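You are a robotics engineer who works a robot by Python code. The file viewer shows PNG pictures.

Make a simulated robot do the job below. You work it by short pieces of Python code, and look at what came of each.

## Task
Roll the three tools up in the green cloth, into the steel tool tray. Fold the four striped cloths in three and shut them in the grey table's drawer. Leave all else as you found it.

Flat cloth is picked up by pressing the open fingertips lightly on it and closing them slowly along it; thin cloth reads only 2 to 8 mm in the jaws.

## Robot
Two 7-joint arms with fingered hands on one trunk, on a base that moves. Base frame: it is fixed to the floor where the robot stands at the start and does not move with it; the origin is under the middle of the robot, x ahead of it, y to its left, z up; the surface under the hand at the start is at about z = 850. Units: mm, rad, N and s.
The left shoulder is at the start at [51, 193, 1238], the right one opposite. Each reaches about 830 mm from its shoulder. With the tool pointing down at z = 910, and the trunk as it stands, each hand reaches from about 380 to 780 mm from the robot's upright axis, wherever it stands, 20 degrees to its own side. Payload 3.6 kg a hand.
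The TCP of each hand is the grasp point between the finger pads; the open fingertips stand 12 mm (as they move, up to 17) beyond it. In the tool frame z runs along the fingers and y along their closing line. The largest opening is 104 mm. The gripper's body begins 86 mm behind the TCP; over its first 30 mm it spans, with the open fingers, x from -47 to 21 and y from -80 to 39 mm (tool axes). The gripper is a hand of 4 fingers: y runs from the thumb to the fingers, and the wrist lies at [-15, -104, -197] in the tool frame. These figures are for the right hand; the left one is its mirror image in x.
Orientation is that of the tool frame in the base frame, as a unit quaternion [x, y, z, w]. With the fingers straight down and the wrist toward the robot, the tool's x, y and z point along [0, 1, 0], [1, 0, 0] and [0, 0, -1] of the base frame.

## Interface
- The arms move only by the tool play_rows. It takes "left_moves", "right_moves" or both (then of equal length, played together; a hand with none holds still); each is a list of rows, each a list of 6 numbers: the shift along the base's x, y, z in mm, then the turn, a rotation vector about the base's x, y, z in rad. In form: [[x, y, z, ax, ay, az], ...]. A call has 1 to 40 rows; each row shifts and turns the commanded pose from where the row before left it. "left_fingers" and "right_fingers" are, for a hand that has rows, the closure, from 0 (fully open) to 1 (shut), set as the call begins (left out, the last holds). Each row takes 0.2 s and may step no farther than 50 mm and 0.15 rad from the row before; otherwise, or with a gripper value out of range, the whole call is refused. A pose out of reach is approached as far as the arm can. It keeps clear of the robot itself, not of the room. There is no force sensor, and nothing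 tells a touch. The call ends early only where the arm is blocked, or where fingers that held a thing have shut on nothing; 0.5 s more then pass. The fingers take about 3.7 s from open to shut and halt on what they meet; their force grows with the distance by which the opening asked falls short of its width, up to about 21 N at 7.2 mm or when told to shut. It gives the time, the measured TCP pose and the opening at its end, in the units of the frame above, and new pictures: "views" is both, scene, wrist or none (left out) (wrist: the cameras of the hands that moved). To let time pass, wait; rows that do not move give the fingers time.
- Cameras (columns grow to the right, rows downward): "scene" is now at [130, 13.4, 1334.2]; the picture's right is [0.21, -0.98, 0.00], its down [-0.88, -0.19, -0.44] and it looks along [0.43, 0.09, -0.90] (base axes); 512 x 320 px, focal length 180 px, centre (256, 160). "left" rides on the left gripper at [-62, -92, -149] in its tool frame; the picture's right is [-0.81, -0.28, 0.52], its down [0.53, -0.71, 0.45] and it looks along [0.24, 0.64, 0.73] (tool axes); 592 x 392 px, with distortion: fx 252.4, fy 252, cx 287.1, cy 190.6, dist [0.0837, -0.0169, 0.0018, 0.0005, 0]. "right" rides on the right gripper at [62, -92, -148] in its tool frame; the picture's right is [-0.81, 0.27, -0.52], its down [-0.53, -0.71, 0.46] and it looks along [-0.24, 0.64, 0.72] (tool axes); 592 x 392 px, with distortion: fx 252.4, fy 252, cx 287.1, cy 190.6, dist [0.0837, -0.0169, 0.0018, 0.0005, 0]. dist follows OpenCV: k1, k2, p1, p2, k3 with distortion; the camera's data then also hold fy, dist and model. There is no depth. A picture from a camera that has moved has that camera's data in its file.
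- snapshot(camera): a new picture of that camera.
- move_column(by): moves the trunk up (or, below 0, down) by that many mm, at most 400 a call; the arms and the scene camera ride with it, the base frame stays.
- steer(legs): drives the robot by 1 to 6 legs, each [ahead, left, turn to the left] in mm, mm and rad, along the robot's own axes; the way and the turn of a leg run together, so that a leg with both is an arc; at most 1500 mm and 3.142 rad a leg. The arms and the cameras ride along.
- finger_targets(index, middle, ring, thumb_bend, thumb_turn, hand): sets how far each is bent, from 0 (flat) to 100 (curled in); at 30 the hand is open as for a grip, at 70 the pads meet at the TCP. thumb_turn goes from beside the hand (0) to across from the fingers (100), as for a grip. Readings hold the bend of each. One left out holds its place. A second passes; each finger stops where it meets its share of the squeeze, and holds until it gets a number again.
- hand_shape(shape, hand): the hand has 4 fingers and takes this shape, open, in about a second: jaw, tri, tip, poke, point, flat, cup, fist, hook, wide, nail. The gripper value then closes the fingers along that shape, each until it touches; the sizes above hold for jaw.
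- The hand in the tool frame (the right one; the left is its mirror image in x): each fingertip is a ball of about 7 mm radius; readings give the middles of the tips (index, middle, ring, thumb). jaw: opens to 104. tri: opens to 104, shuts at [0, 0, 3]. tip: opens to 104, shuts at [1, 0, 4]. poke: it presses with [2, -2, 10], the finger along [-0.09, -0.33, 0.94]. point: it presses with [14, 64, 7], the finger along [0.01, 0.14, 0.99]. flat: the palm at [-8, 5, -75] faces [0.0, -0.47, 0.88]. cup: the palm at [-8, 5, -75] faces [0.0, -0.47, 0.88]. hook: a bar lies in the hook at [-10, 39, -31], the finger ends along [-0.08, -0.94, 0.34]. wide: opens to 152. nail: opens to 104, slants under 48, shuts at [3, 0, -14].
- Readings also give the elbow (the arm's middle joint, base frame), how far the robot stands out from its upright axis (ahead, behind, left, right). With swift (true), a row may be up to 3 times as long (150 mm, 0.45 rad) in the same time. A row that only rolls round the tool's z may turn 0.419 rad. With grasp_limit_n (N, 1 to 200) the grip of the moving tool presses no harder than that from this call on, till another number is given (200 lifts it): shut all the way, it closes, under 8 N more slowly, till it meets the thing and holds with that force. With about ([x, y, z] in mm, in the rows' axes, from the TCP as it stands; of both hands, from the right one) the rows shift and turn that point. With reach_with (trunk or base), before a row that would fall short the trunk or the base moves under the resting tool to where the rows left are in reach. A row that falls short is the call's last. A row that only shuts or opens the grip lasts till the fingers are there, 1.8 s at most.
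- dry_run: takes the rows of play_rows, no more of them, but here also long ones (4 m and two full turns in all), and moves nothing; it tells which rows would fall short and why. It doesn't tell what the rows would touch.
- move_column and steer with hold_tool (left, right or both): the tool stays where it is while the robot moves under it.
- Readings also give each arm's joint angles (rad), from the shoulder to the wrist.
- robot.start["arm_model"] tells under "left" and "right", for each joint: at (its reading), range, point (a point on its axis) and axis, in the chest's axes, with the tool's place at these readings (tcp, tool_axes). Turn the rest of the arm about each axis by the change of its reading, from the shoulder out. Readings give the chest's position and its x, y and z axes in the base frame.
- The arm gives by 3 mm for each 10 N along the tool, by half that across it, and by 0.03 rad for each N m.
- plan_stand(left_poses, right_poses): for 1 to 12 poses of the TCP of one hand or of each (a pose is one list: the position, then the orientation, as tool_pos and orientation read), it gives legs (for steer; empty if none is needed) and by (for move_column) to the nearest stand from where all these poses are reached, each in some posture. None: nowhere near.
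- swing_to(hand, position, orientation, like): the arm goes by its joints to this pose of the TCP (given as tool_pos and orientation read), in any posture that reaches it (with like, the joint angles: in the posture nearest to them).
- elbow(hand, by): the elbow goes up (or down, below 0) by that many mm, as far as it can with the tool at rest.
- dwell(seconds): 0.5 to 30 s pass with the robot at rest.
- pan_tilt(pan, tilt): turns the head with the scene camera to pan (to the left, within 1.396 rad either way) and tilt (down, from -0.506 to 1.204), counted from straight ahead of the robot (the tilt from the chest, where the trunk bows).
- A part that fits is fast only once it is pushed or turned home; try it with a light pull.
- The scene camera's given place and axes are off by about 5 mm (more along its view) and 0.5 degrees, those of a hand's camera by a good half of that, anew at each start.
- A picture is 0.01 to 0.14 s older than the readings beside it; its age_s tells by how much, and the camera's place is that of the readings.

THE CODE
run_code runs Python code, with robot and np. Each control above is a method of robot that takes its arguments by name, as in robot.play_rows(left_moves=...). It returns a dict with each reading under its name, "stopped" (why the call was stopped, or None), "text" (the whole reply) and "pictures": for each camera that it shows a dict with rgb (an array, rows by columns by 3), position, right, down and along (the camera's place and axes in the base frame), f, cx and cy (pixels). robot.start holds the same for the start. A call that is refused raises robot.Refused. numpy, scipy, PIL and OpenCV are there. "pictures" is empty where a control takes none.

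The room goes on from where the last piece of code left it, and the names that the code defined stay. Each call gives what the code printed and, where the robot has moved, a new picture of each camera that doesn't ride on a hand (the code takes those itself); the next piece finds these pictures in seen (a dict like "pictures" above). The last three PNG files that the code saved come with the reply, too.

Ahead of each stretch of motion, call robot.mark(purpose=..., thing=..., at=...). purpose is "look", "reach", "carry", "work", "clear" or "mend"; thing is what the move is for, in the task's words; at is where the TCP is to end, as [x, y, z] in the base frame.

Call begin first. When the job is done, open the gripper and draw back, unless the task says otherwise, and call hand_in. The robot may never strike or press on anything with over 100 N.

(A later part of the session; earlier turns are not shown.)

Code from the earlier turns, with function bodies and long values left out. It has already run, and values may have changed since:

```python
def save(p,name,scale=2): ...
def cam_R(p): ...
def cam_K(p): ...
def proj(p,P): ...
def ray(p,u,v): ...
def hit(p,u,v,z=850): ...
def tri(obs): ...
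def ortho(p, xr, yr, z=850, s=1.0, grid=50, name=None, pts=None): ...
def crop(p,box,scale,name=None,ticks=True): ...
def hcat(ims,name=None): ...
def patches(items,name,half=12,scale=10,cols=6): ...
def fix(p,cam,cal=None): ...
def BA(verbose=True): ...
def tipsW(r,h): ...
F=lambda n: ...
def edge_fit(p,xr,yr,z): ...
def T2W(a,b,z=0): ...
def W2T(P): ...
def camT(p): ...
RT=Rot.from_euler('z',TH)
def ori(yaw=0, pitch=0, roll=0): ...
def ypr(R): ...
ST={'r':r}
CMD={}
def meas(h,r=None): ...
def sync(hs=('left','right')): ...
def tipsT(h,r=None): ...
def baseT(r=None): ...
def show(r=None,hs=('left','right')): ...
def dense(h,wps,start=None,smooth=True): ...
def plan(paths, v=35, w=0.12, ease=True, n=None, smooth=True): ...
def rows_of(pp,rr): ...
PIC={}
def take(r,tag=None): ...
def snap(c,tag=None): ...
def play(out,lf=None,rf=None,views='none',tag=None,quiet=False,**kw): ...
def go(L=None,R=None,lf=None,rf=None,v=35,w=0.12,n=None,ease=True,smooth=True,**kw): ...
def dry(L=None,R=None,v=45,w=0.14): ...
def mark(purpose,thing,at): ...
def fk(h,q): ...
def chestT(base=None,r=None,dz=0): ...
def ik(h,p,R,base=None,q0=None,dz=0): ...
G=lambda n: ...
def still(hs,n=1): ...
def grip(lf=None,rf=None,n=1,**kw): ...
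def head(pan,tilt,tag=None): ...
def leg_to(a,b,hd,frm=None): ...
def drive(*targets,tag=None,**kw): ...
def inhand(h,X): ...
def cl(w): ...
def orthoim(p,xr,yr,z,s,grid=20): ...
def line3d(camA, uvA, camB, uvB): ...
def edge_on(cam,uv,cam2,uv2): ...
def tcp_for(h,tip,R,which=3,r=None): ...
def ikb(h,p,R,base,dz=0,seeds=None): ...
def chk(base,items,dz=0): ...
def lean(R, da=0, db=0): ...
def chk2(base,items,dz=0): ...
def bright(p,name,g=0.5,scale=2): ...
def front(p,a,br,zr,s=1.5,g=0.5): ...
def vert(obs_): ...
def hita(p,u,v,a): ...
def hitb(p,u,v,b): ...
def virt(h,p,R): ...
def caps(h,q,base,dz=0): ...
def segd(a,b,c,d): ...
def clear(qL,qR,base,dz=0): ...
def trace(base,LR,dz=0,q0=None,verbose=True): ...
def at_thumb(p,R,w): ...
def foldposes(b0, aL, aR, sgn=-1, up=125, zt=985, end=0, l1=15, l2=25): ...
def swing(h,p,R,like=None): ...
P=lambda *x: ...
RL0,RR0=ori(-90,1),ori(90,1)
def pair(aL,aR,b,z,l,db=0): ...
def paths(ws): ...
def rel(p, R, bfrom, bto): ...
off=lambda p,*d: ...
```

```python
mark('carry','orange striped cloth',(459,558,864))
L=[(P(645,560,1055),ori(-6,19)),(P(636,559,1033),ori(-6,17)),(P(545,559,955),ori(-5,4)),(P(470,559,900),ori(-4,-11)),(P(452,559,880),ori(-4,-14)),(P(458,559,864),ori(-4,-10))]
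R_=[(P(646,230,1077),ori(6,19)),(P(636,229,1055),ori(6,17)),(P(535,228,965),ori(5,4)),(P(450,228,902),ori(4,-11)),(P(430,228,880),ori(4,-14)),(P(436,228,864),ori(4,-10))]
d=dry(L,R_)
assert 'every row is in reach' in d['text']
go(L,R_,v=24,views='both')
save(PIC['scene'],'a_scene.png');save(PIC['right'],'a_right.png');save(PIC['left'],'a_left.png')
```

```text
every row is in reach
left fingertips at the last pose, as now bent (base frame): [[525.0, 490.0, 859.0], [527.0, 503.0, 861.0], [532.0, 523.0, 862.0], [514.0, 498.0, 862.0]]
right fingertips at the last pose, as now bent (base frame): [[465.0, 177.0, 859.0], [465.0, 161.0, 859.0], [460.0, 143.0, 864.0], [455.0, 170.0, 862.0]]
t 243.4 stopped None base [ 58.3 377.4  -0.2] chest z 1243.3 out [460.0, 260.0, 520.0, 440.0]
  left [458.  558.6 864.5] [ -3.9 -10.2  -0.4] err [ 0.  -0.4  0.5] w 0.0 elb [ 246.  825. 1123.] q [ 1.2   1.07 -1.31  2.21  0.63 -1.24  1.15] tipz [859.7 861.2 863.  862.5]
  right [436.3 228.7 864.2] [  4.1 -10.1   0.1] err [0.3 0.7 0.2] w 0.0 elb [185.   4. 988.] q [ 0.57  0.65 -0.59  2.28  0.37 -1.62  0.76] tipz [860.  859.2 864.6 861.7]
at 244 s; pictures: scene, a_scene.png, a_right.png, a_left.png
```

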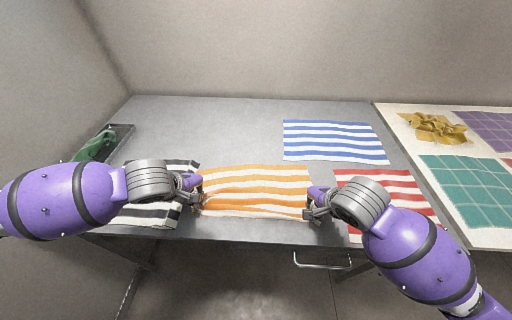

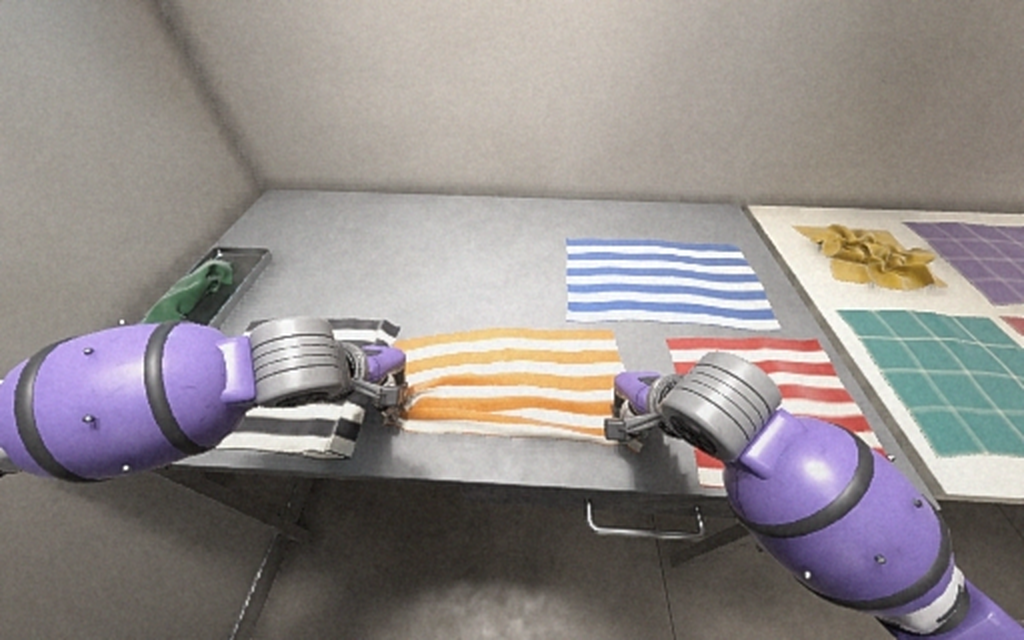

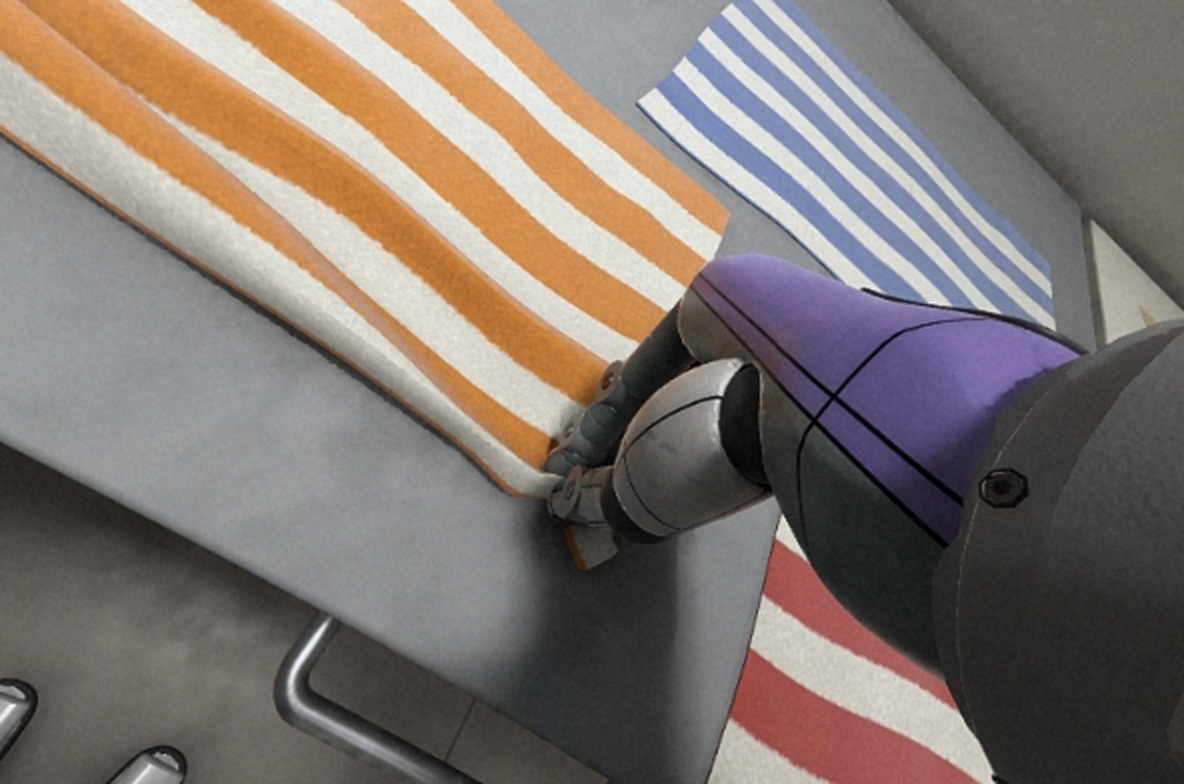

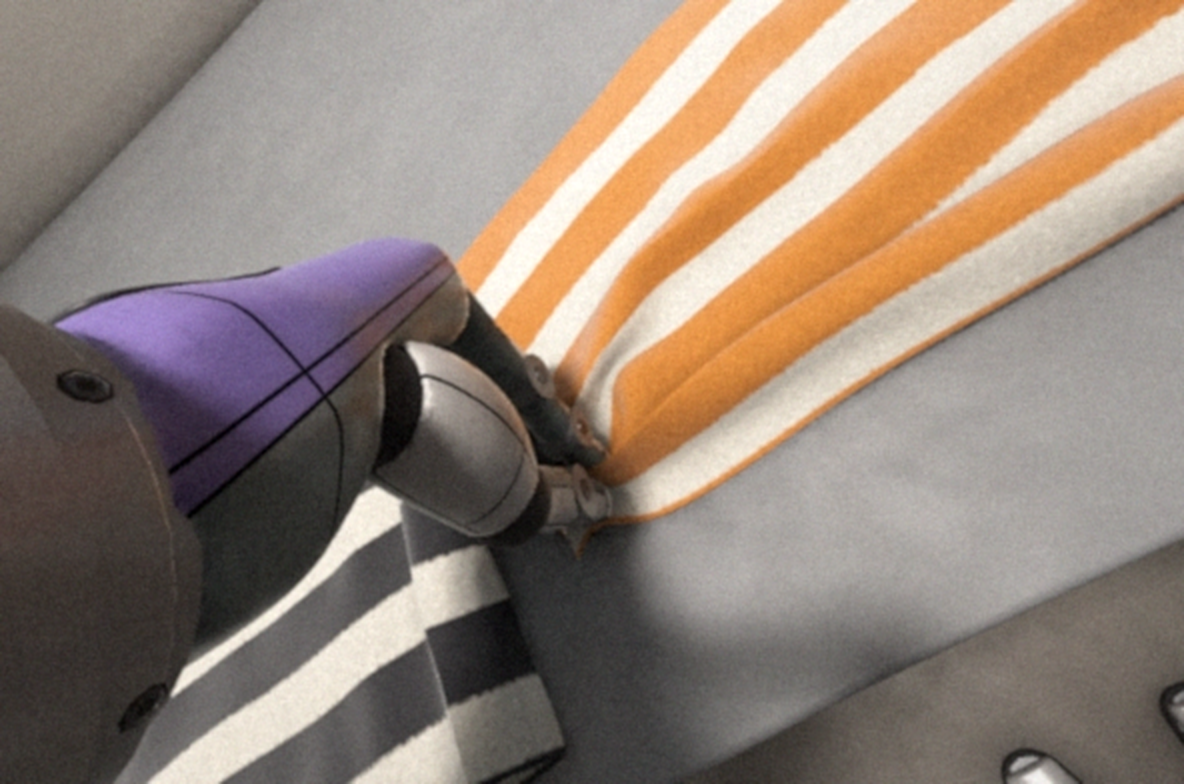

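```python
mark('work','orange striped cloth',(420,560,862))
RLo,RRo=ori(-3,6),ori(3,6)
go([at_thumb((449,559,857.6),RLo,0)],[at_thumb((428,228,857.6),RRo,0)],n=3,quiet=True)
go([at_thumb((392,563,857.6),RLo,46)],[at_thumb((390,224,857.6),RRo,46)],lf=cl(46),rf=cl(46),n=8,views='both')
hcat([orthoim(PIC[c],(350,680),(160,640),852,1.3,20) for c in ['scene']],'o1.png');
save(PIC['right'],'a_right.png');save(PIC['left'],'a_left.png')
```

```text
t 246.8 stopped None base [ 58.2 377.4  -0.2] chest z 1243.3 out [420.0, 260.0, 530.0, 470.0]
  left [422.3 561.9 866.4] [-3.1  5.6 -0.1] err [0.5 0.5 2.9] w 48.8 elb [ 197.  845. 1121.] q [ 0.96  1.19 -1.34  2.43  0.07 -1.2   1.42] tipz [865.1 866.5 868.  859.5]
  right [419.8 226.1 865.8] [3.  5.8 0.1] err [-0.   0.6  2.3] w 49.2 elb [121. -18. 994.] q [ 0.31  0.74 -0.6   2.44  0.   -1.37  0.88] tipz [864.8 865.3 868.6 859.8]
at 247 s; pictures: scene, o1.png, a_right.png, a_left.png
```

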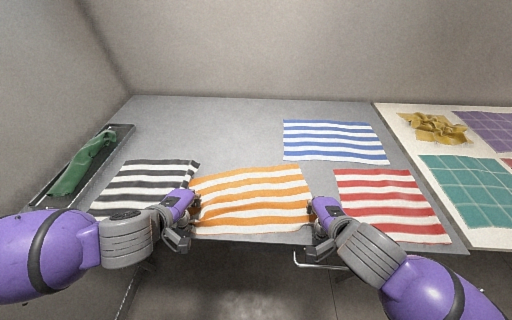

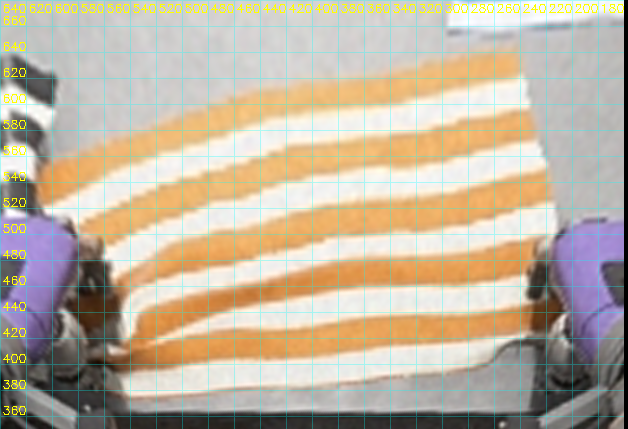

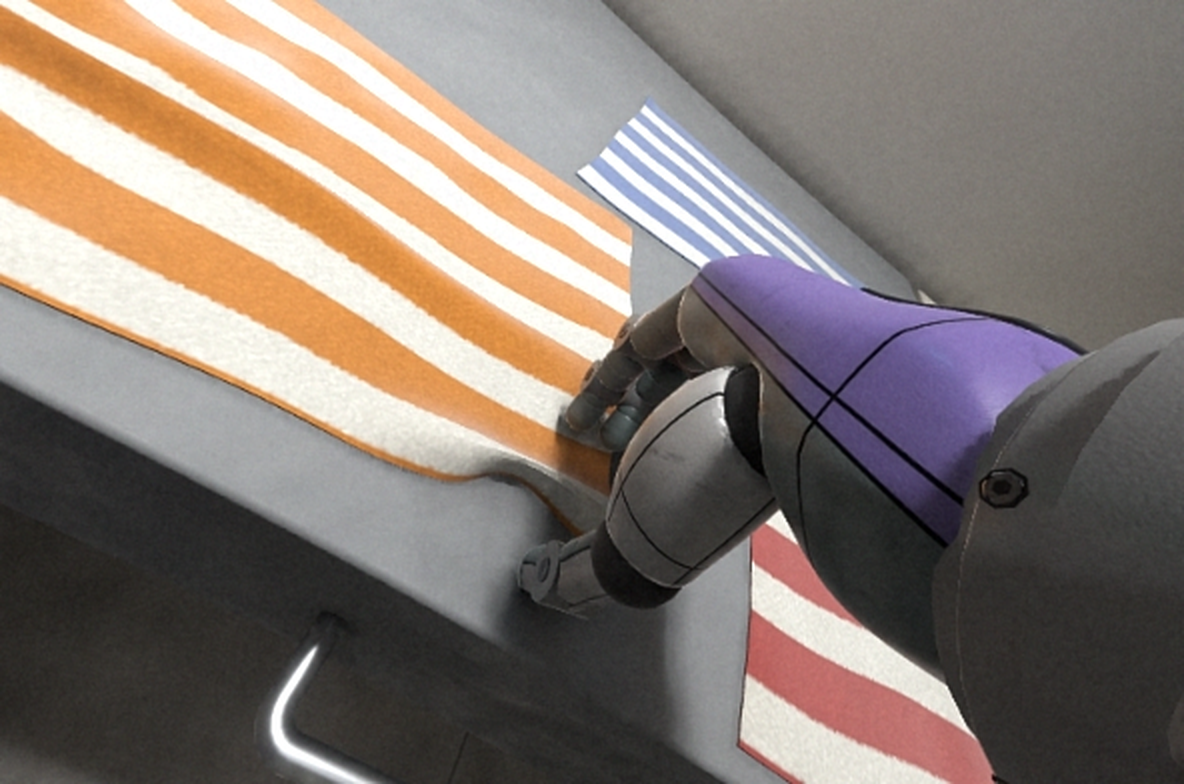

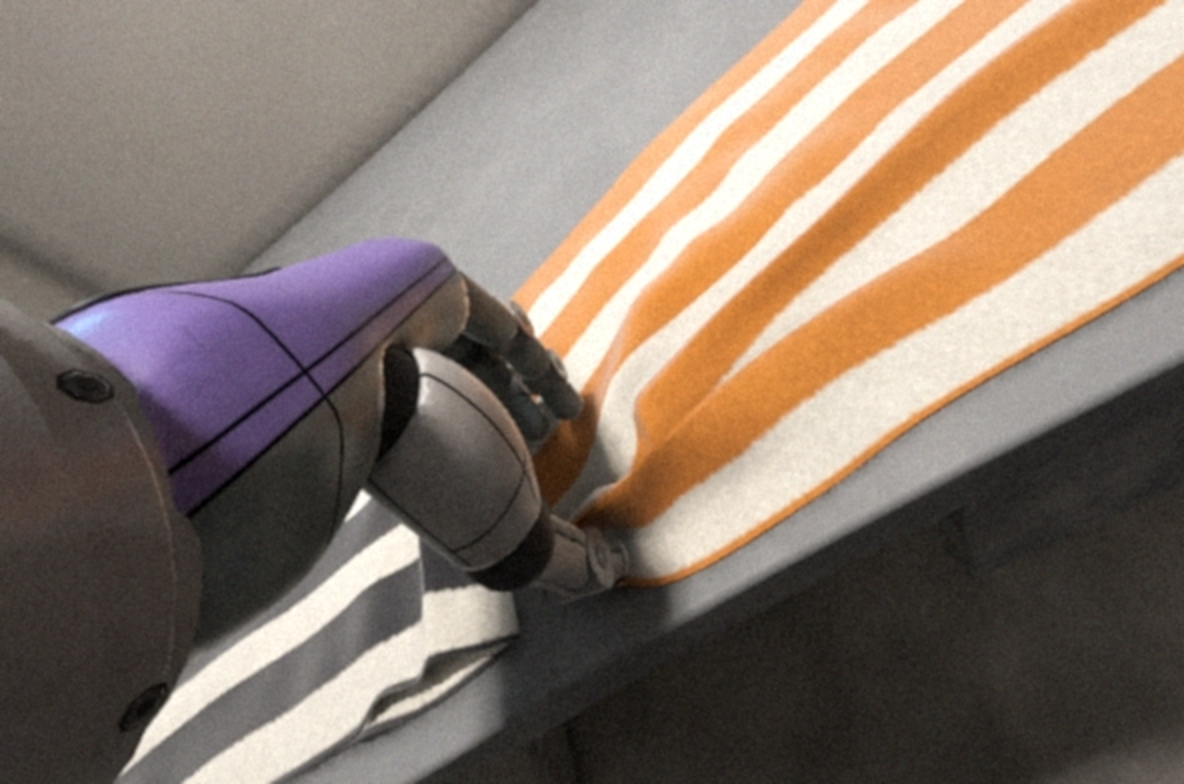

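```python
mark('mend','orange striped cloth',(452,560,861))
RLo=ori(-5,-0.5)
th=P(392,563,857.6)
pr,Rr=CMD['right']
go([at_thumb(th,RLo,48)],[(pr+[2,0,22],Rr)],n=3,quiet=True)
go([at_thumb(th,RLo,103)],[(P(470,240,925),ori(30,4))],lf=0.0,n=10,ease=False,views='both')
hcat([orthoim(PIC[c],(350,680),(160,640),852,1.3,20) for c in ['scene']],'o1.png');
save(PIC['right'],'a_right.png');save(PIC['left'],'a_left.png')
```

```text
t 251.1 stopped None base [ 58.3 377.4  -0.2] chest z 1244.7 out [480.0, 260.0, 530.0, 490.0]
  left [451.8 558.1 862.5] [-5.2  0.5  0.1] err [1.3 0.3 2.7] w 104.0 elb [ 221.  835. 1121.] q [ 1.09  1.13 -1.34  2.31  0.31 -1.16  1.28] tipz [860.  858.4 863.5 860.3]
  right [470.7 241.  925. ] [29.9  4.1 -0.2] err [0.7 1.  0. ] w 46.5 elb [ 197.  -45. 1039.] q [ 0.67  0.86 -0.58  2.32  0.64 -1.24  0.44] tipz [923.1 923.6 927.  919.7]
at 252 s; pictures: scene, o1.png, a_right.png, a_left.png
```

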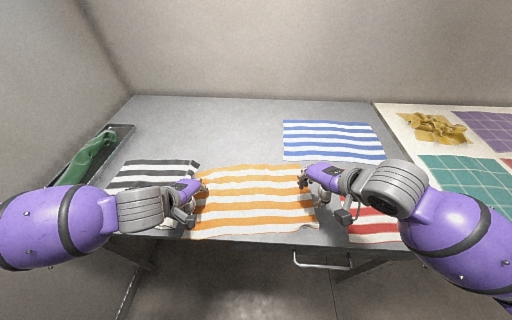

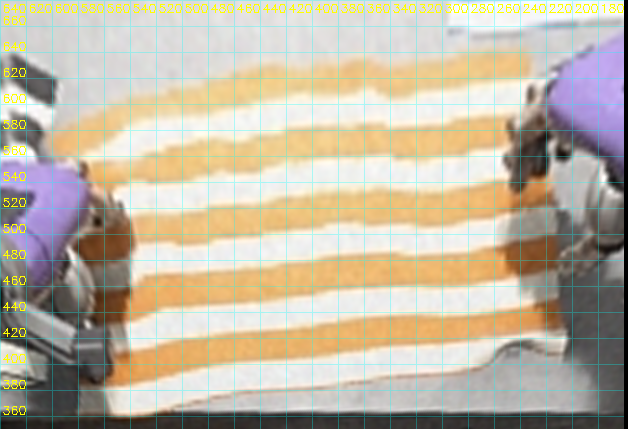

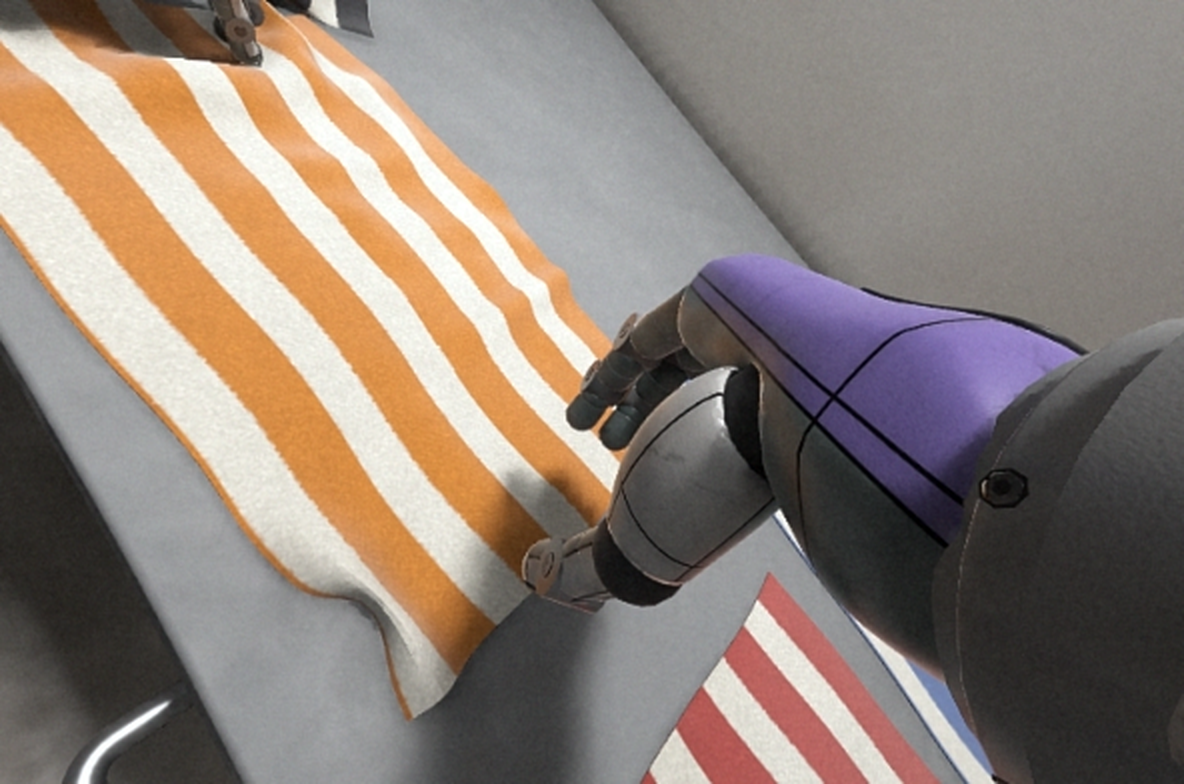

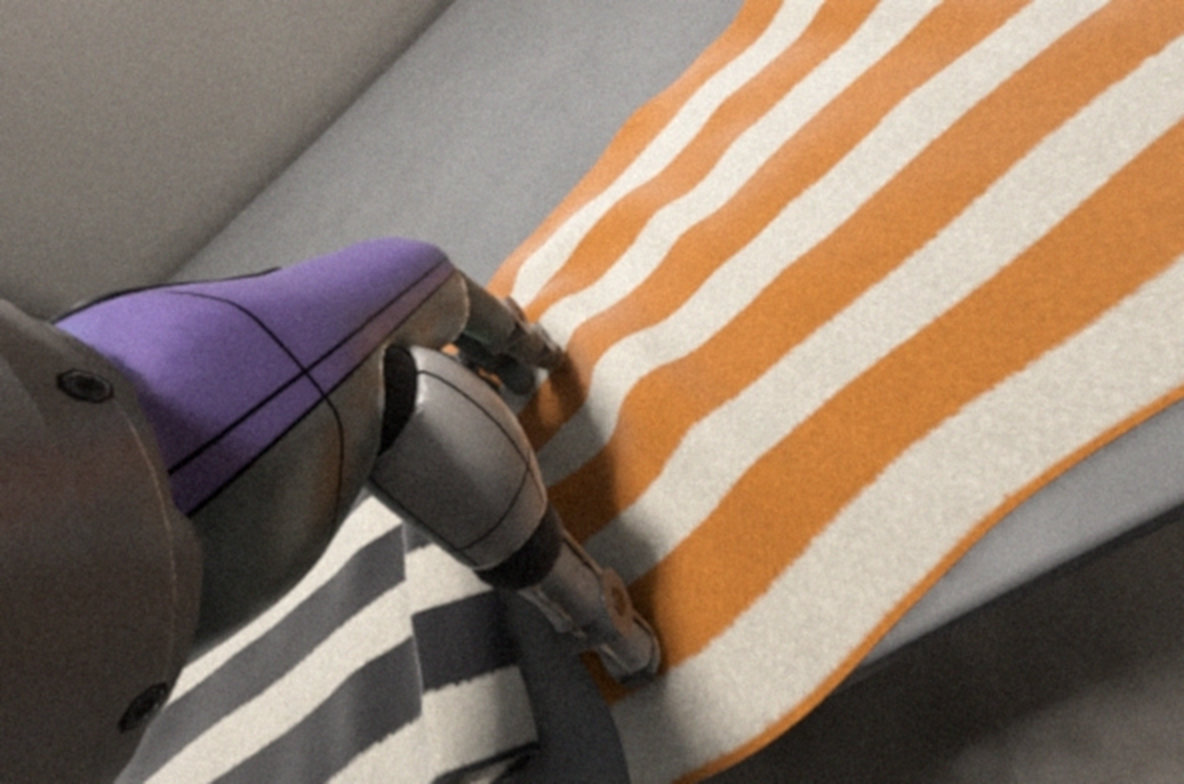

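```python
pl,Rl=CMD['left'];pr,Rr=CMD['right']
mark('work','orange striped cloth',pl+[26,-8,0])
go([(pl+[26,-8,0.5],ori(-9,0))],None,n=4,quiet=True)
pl,Rl=CMD['left']
mark('reach','orange striped cloth',(415,330,861))
RL,RR=ori(-85,1),ori(95,1)
go([(pl+[0,0,16],Rl)],[(pr+[12,6,0],ori(35,4))],n=1,quiet=True)
L=[(pl+[-10,-40,45],ori(-22,1)),(P(415,330,912),RL)]
R_=[(P(540,280,925),ori(58,2)),(P(600,355,912),RR)]
out=plan({'left':L,'right':R_},35,0.14,True,None,True)
q0={h:np.array(ST['r'][h+'_joint angles']) for h in('left','right')}
trace(None,[((out['left'][0][i],out['left'][1][i]),(out['right'][0][i],out['right'][1][i])) for i in range(0,len(out['left'][0]),2)],q0=q0)
go(L,R_,lf=cl(46),rf=cl(46),w=0.14,views='both')
hcat([orthoim(PIC[c],(350,680),(160,640),852,1.3,20) for c in ['scene','right']],'o1.png');
save(PIC['left'],'a_left.png')
```

```text
l e0 q[ 0.9  1.  -1.   2.3  0.4 -1.2  1. ] r e0 q[ 0.7  0.8 -0.5  2.3  0.7 -1.2  0.3] hands 224 cam/cam body 182 Rcam table 63 Lpalm maxb 873
  l e0 q[ 0.8  1.  -0.8  2.3  0.5 -1.2  0.8] r e0 q[ 0.8  0.7 -0.6  2.1  0.9 -1.2  0.1] hands 221 palm/palm body 190 Lcam table 77 Lpalm maxb 862
  l e0 q[ 0.7  0.9 -0.7  2.3  0.5 -1.3  0.6] r e0 q[ 0.9  0.6 -0.6  1.9  1.1 -1.3 -0.3] hands 173 palm/palm body 171 Lcam table 93 Lpalm maxb 845
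  l e0 q[ 0.7  0.8 -0.7  2.3  0.7 -1.3  0.4] r e0 q[ 1.   0.5 -0.6  1.7  1.1 -1.4 -0.5] hands 129 palm/palm body 160 Lcam table 96 Lpalm maxb 829
  l e0 q[ 0.8  0.7 -0.7  2.2  0.8 -1.3  0.1] r e0 q[ 1.1  0.4 -0.6  1.5  1.2 -1.4 -0.7] hands 98 palm/palm body 153 Lcam table 98 Lpalm maxb 806
  l e0 q[ 0.9  0.6 -0.8  2.2  0.9 -1.3 -0.1] r e0 q[ 1.2  0.3 -0.6  1.3  1.2 -1.5 -0.9] hands 90 palm/palm body 149 Lcam table 99 Lpalm maxb 772
  l e0 q[ 0.9  0.4 -0.9  2.1  1.  -1.4 -0.3] r e0 q[ 1.2  0.2 -0.6  1.2  1.2 -1.6 -1.1] hands 82 palm/bulb body 148 Lcam table 99 Lupper maxb 732
t 257.0 stopped None base [ 58.3 377.4  -0.2] chest z 1244.4 out [620.0, 260.0, 410.0, 340.0]
  left [416.8 330.3 912.4] [-85.1   1.2  -0.2] err [1.8 0.3 0.4] w 46.2 elb [ 359.  722. 1126.] q [ 1.52  0.61 -1.54  2.05  1.2  -0.88 -0.06] tipz [908.5 908.8 912.3 909.1]
  right [601.2 355.7 911.8] [95.2  0.7  0.1] err [ 1.2  0.7 -0.2] w 46.5 elb [ 374.  112. 1082.] q [ 1.35  0.3  -0.86  1.14  1.42 -1.41 -1.08] tipz [908.1 908.5 911.8 908.3]
at 257 s; pictures: scene, o1.png, a_left.png
```

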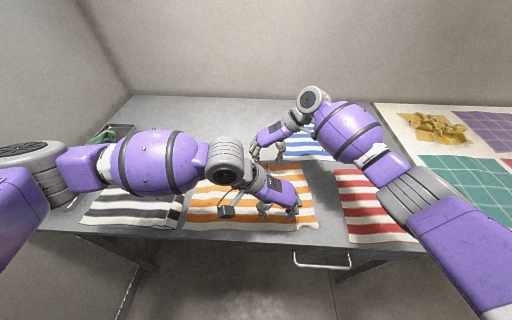

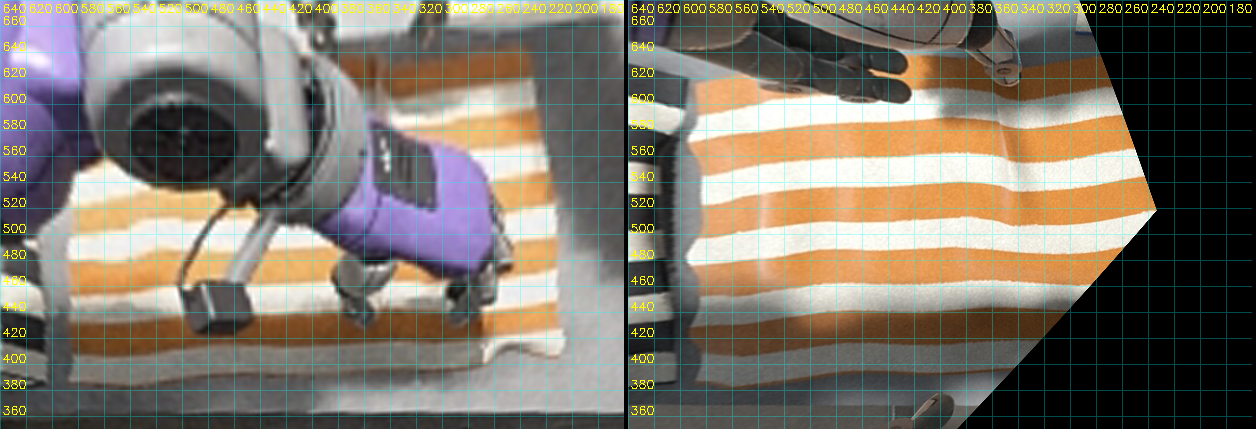

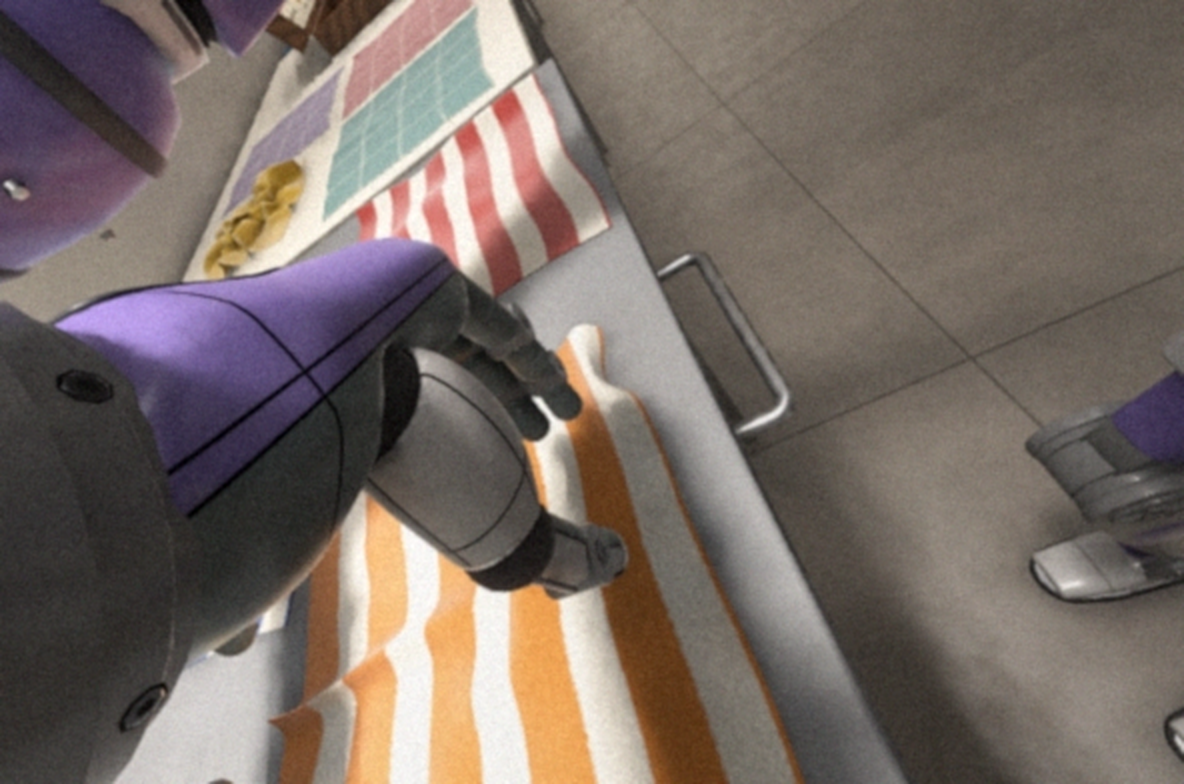

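```python
RL,RR=ori(-86,1),ori(94,1)
mark('reach','orange striped cloth',(415,333,861))
go([(P(415,333,880),RL),(P(415,333,861),RL)],[(P(593,351,880),RR),(P(593,351,861),RR)],v=20,quiet=True)
mark('work','orange striped cloth',(405,462,988))
grip(1,1,n=1)
L=[(P(414,345,885),RL),(P(408,408,942),lean(RL0,0,-8)),(P(405,462,988),lean(RL0,0,-15))]
R_=[(P(594,361,885),RR),(P(594,414,942),lean(RR0,0,-8)),(P(594,462,988),lean(RR0,0,-15))]
go(L,R_,v=25,views='both')
save(PIC['scene'],'a_scene.png'); save(PIC['left'],'a_left.png'); save(PIC['right'],'a_right.png')
```

```text
t 260.8 stopped None base [ 58.3 377.4  -0.2] chest z 1244.4 out [610.0, 260.0, 400.0, 340.0]
  left [416.6 333.  862.9] [-86.2   1.1   0. ] err [1.6 0.  1.9] w 0.0 elb [ 350.  718. 1103.] q [ 1.43  0.6  -1.58  1.96  1.16 -0.8  -0.15] tipz [859.3 859.1 862.  858.3]
  right [594.6 352.  863.6] [94.1  0.9 -0.2] err [1.6 1.  2.6] w 0.0 elb [ 361.  112. 1061.] q [ 1.27  0.29 -0.87  1.11  1.39 -1.33 -1.14] tipz [859.4 860.  862.2 859.2]
t 263.5 stopped None base [ 58.3 377.4  -0.2] chest z 1244.5 out [600.0, 260.0, 480.0, 300.0]
  left [407.2 463.2 989.3] [-90.2 -14.1  -0. ] err [2.2 1.2 1.3] w 0.0 elb [ 327.  790. 1201.] q [ 1.76  0.89 -1.48  2.23  1.55 -1.21 -0.26] tipz [985.2 984.8 988.5 989.4]
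  right [594.1 464.4 988.3] [90.  15.8 -0. ] err [0.1 2.4 0.3] w 0.0 elb [ 380.  148. 1080.] q [ 1.35  0.17 -0.79  1.24  1.46 -1.27 -0.88] tipz [983.8 984.9 987.  982.2]
at 264 s; pictures: scene, a_scene.png, a_left.png, a_right.png
```

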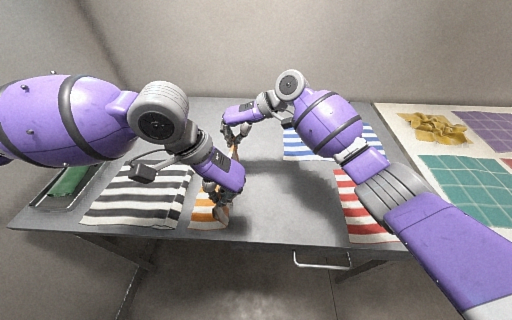

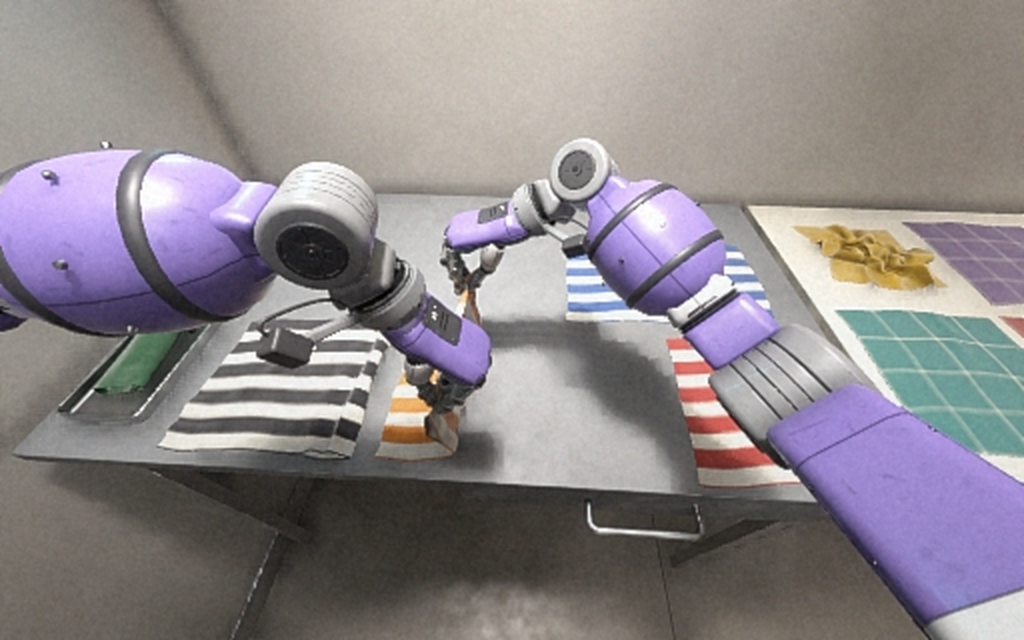

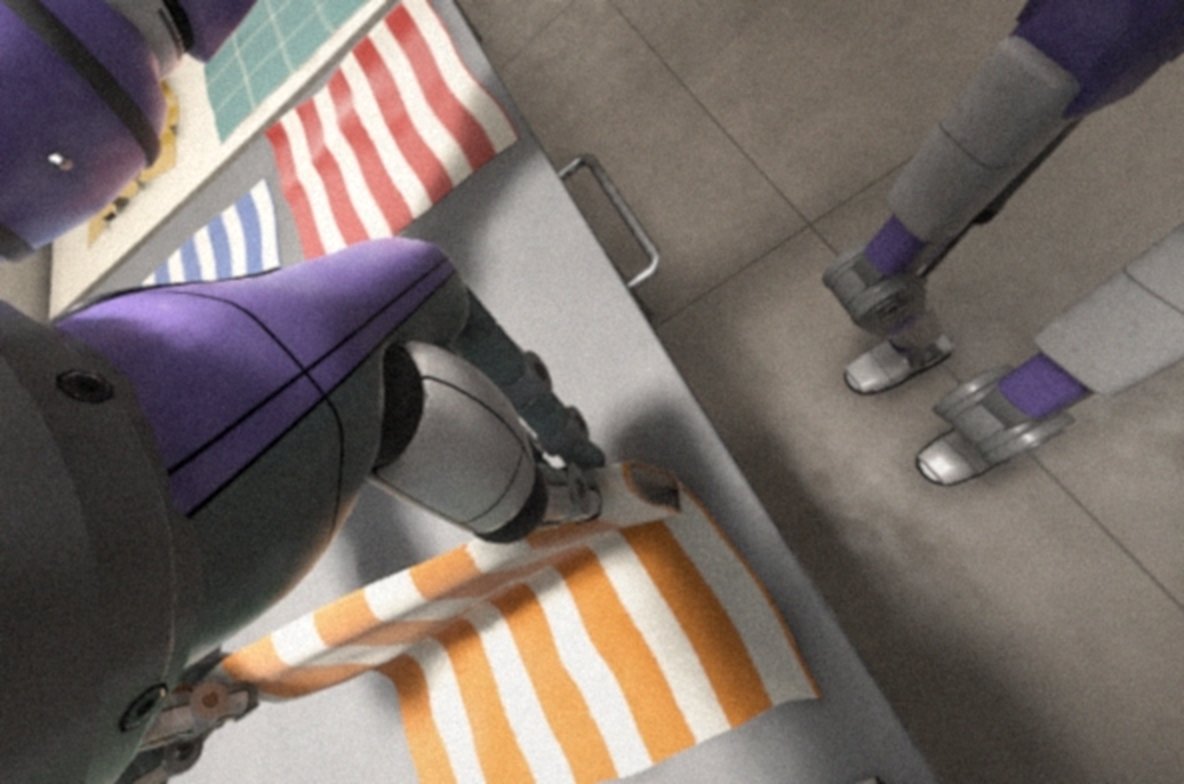

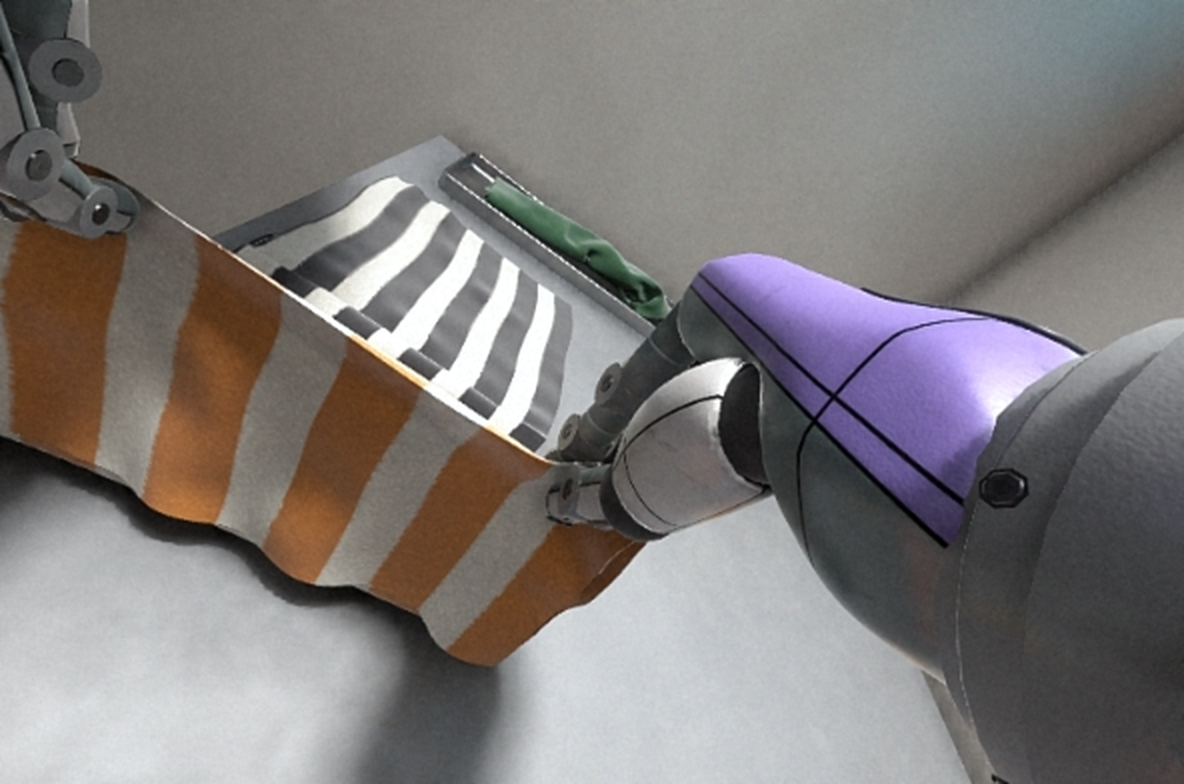

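```python
for u,v in [(243,333),(155,292),(90,260),(10,220)]:
    print([hitb(PIC['right'],u,v,b).round(0) for b in (450,460)])
ws=[pair(403,593,442,987,-16),pair(402,592,418,975,-18),pair(401,591,368,924,-24),pair(400,590,334,885,-29),pair(400,590,318,868,-30)]
L,R_=paths(ws)
d=dry(L,R_)
assert 'every row is in reach' in d['text']
mark('work','orange striped cloth',(400,318,868))
go(L,R_,v=22,quiet=True)
mark('clear','orange striped cloth',(404,300,930))
grip(cl(22),cl(22),n=1,quiet=True)
ws=[pair(400,590,302,888,-28),pair(408,604,292,930,-4)]
L,R_=paths(ws)
go(L,R_,lf=cl(46),rf=cl(46),v=25,views='both')
hcat([orthoim(PIC[c],(350,660),(250,640),853,1.5,20) for c in ['scene','right']],'o1.png');
save(PIC['right'],'a_right.png');save(PIC['left'],'a_left.png')
```

```text
[array([623., 450., 876.]), array([631., 460., 856.])]
[array([537., 450., 876.]), array([538., 460., 856.])]
[array([483., 450., 881.]), array([479., 460., 862.])]
[array([429., 450., 887.]), array([421., 460., 869.])]
every row is in reach
left fingertips at the last pose, as now bent (base frame): [[432.0, 266.0, 864.0], [451.0, 263.0, 864.0], [466.0, 262.0, 867.0], [441.0, 275.0, 870.0]]
right fingertips at the last pose, as now bent (base frame): [[621.0, 248.0, 866.0], [640.0, 243.0, 865.0], [654.0, 238.0, 867.0], [627.0, 237.0, 861.0]]
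t 270.1 stopped None base [ 58.3 377.4  -0.2] chest z 1244.8 out [610.0, 260.0, 360.0, 390.0]
  left [409.5 292.6 930.1] [-90.1  -3.    0.1] err [1.5 0.6 0.1] w 48.2 elb [ 387.  673. 1137.] q [ 1.59  0.44 -1.54  1.99  1.25 -1.   -0.04] tipz [924.6 924.5 927.8 928.9]
  right [605.7 292.4 929.6] [90.   4.9 -0. ] err [ 1.7  0.4 -0.4] w 47.5 elb [ 355.   65. 1079.] q [ 1.29  0.44 -0.75  1.23  1.49 -1.43 -1.09] tipz [928.2 927.2 931.5 924.1]
at 270 s; pictures: scene, o1.png, a_right.png, a_left.png
```

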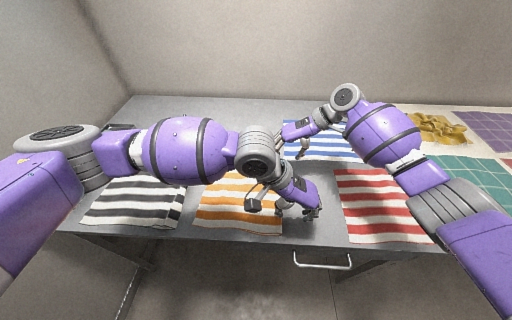

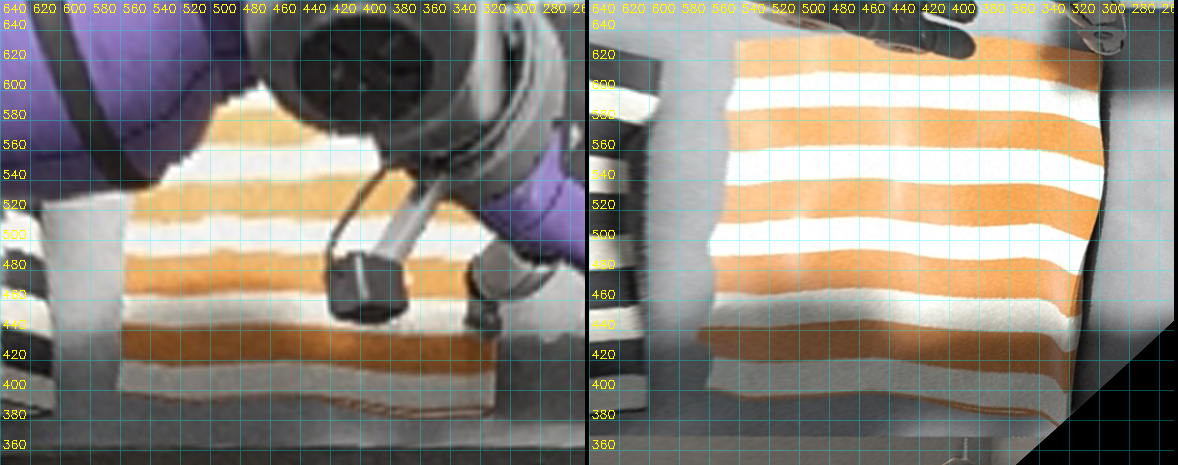

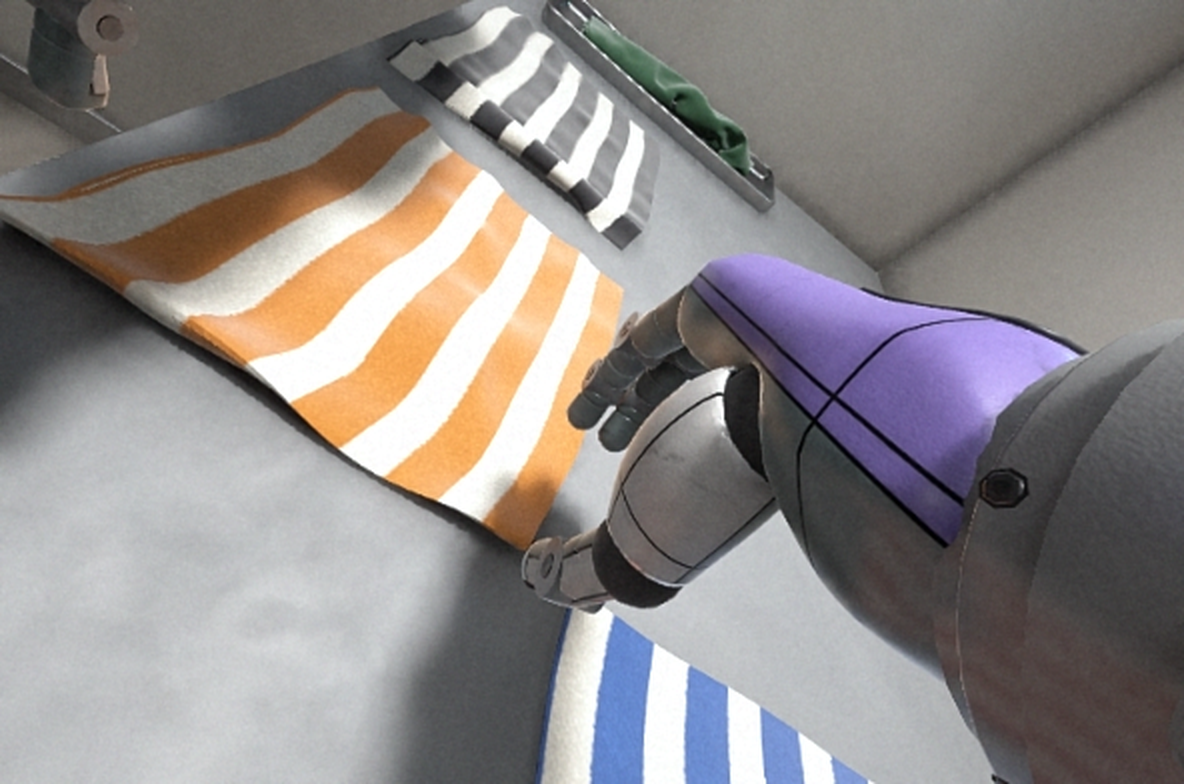

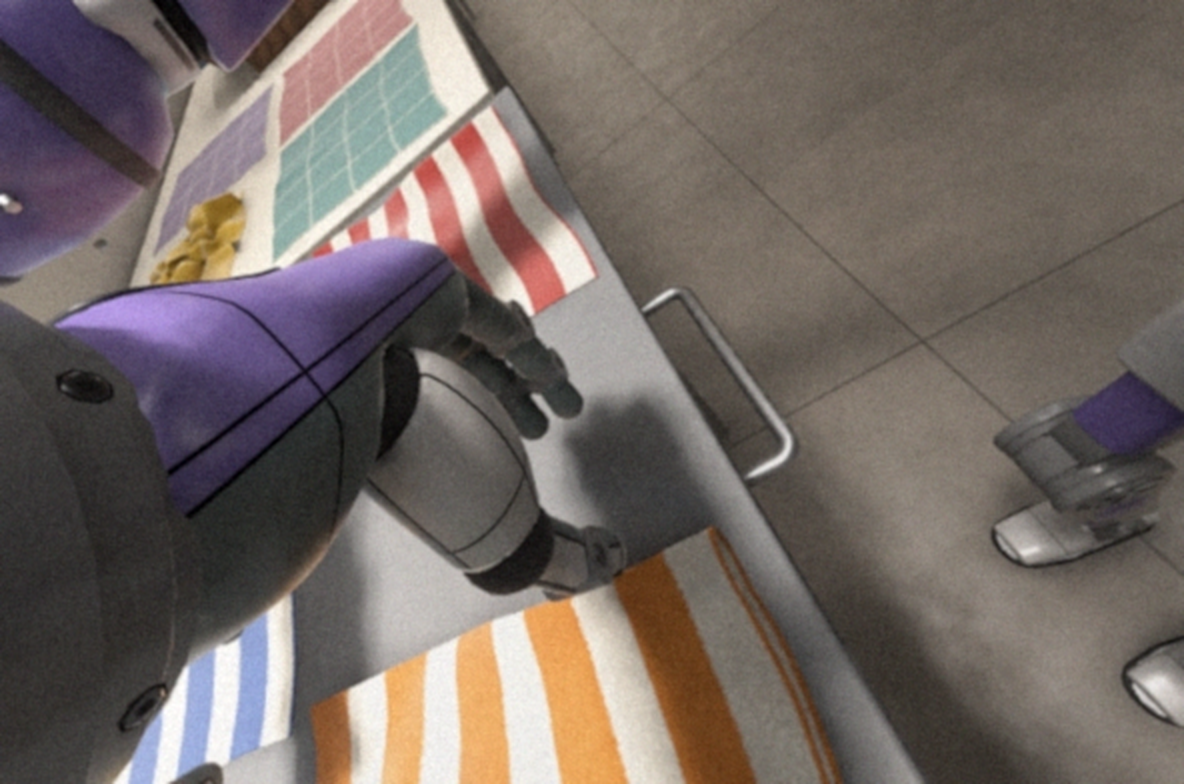

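```python
b=baseT()
for u,v in [(497,265),(562,340),(570,258)]:
    print('foot',(hit(PIC['left'],u,v,20)-[b[0],b[1],0]).round(0))
for u,v,bb in [(560,180,-90),(580,160,-90),(590,152,-90),(545,215,-90),(575,320,90),(590,318,90)]:
    print('leg',(hitb(PIC['left'],u,v,b[1]+bb)-[b[0],b[1],0]).round(0))
c,A=chestT();print(c-[b[0],b[1],0],A.round(2))
def wp(p,R): return [float(x) for x in T2W(*p)]+[float(x) for x in (RT*R).as_quat()]
r=robot.plan_stand(left_poses=[wp((680,162,861),RL0)],right_poses=[wp((882,162,861),RR0)]);print({k:v for k,v in r.items() if k in('legs','by','text')})
for base in [(230,60,15),(230,100,20),(240,20,10),(215,100,25),(230,150,25)]:
    chk2(base,[('left',P(680,162,861),RL0),('right',P(882,162,861),RR0),('right',P(882,162,861),lean(ori(85,1),-6,0))])
ortho(PIC['scene'],(620,960),(-140,330),851,2,20,'o1.png');
```

```text
foot [  80. -131.   20.]
foot [87. 75. 20.]
foot [-73. -79.  20.]
leg [118. -90. 728.]
leg [110. -90. 760.]
leg [105. -90. 768.]
leg [105. -90. 603.]
leg [ -226.    90. -1041.]
leg [-219.   90. -799.]
[  33.652   -3.735 1244.8  ] [[ 0.93  0.    0.36]
 [-0.    1.   -0.  ]
 [-0.36 -0.    0.93]]
{'text': 'legs: [[225.0, -75.0, 0.0], [0.0, 0.0, 0.262]]\nby: -200.0', 'legs': [[225.0, -75.0, 0.0], [0.0, 0.0, 0.262]], 'by': -200.0}
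base (230, 60, 15)
   l [680. 162. 861.] [-90.   1.   0.] err 0 [ 1.41  0.43 -1.34  1.39  1.68 -1.11 -1.07] elb [ 453.  424. 1094.] wr [ 695.  270. 1056.]
   r [882. 162. 861.] [90.  1.  0.] err 10 [ 1.57  0.04 -0.78  0.19  1.42 -1.13 -1.43] elb [ 618.  -29. 1144.] wr [ 883.   51. 1058.]
   r [882. 162. 861.] [85.  2. -6.] err 0 [ 1.43  0.18 -0.81  0.61  1.33 -1.05 -1.16] elb [ 612.  -75. 1103.] wr [ 867.   53. 1056.]
base (230, 100, 20)
   l [680. 162. 861.] [-90.   1.   0.] err 0 [ 1.43  0.23 -1.37  1.29  1.64 -1.11 -1.05] elb [ 456.  429. 1090.] wr [ 695.  270. 1056.]
   r [882. 162. 861.] [90.  1.  0.] err 0 [ 1.42  0.33 -0.75  0.58  1.43 -1.22 -1.28] elb [ 631.  -48. 1107.] wr [ 897.   54. 1056.]
   r [882. 162. 861.] [85.  2. -6.] err 0 [ 1.29  0.43 -0.74  0.92  1.32 -1.1  -1.06] elb [ 615.  -88. 1078.] wr [ 867.   53. 1056.]
base (240, 20, 10)
   l [680. 162. 861.] [-90.   1.   0.] err 0 [ 1.38  0.66 -1.31  1.52  1.72 -1.09 -1.1 ] elb [ 452.  421. 1103.] wr [ 695.  270. 1056.]
   r [882. 162. 861.] [90.  1.  0.] err 24 [ 1.57 -0.12 -0.82  0.19  1.4  -1.04 -1.37] elb [ 605.  -55. 1145.] wr [ 863.   45. 1060.]
   r [882. 162. 861.] [85.  2. -6.] err 6 [ 1.57 -0.13 -0.83  0.19  1.37 -0.96 -1.33] elb [ 603.  -52. 1143.] wr [ 859.   51. 1056.]
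base (215, 100, 25)
   l [680. 162. 861.] [-90.   1.   0.] err 0 [ 1.44  0.05 -1.35  1.08  1.64 -1.18 -1.16] elb [ 439.  399. 1093.] wr [ 695.  270. 1056.]
   r [882. 162. 861.] [90.  1.  0.] err 0 [ 1.4   0.43 -0.72  0.6   1.45 -1.23 -1.28] elb [ 630.  -46. 1106.] wr [ 897.   54. 1056.]
   r [882. 162. 861.] [85.  2. -6.] err 0 [ 1.26  0.53 -0.69  0.93  1.35 -1.09 -1.07] elb [ 614.  -86. 1079.] wr [ 867.   53. 1056.]
base (230, 150, 25)
   l [680. 162. 861.] [-90.   1.   0.] err 0 [ 1.43 -0.   -1.4   1.15  1.6  -1.11 -1.03] elb [ 458.  433. 1090.] wr [ 695.  270. 1056.]
   r [882. 162. 861.] [90.  1.  0.] err 0 [ 1.26  0.59 -0.66  0.87  1.47 -1.26 -1.22] elb [ 631.  -55. 1086.] wr [ 897.   54. 1056.]
   r [882. 162. 861.] [85.  2. -6.] err 0 [ 1.14  0.67 -0.63  1.11  1.39 -1.12 -1.06] elb [ 614.  -86. 1070.] wr [ 867.   53. 1056.]
at 270 s; pictures: scene, o1.png
```

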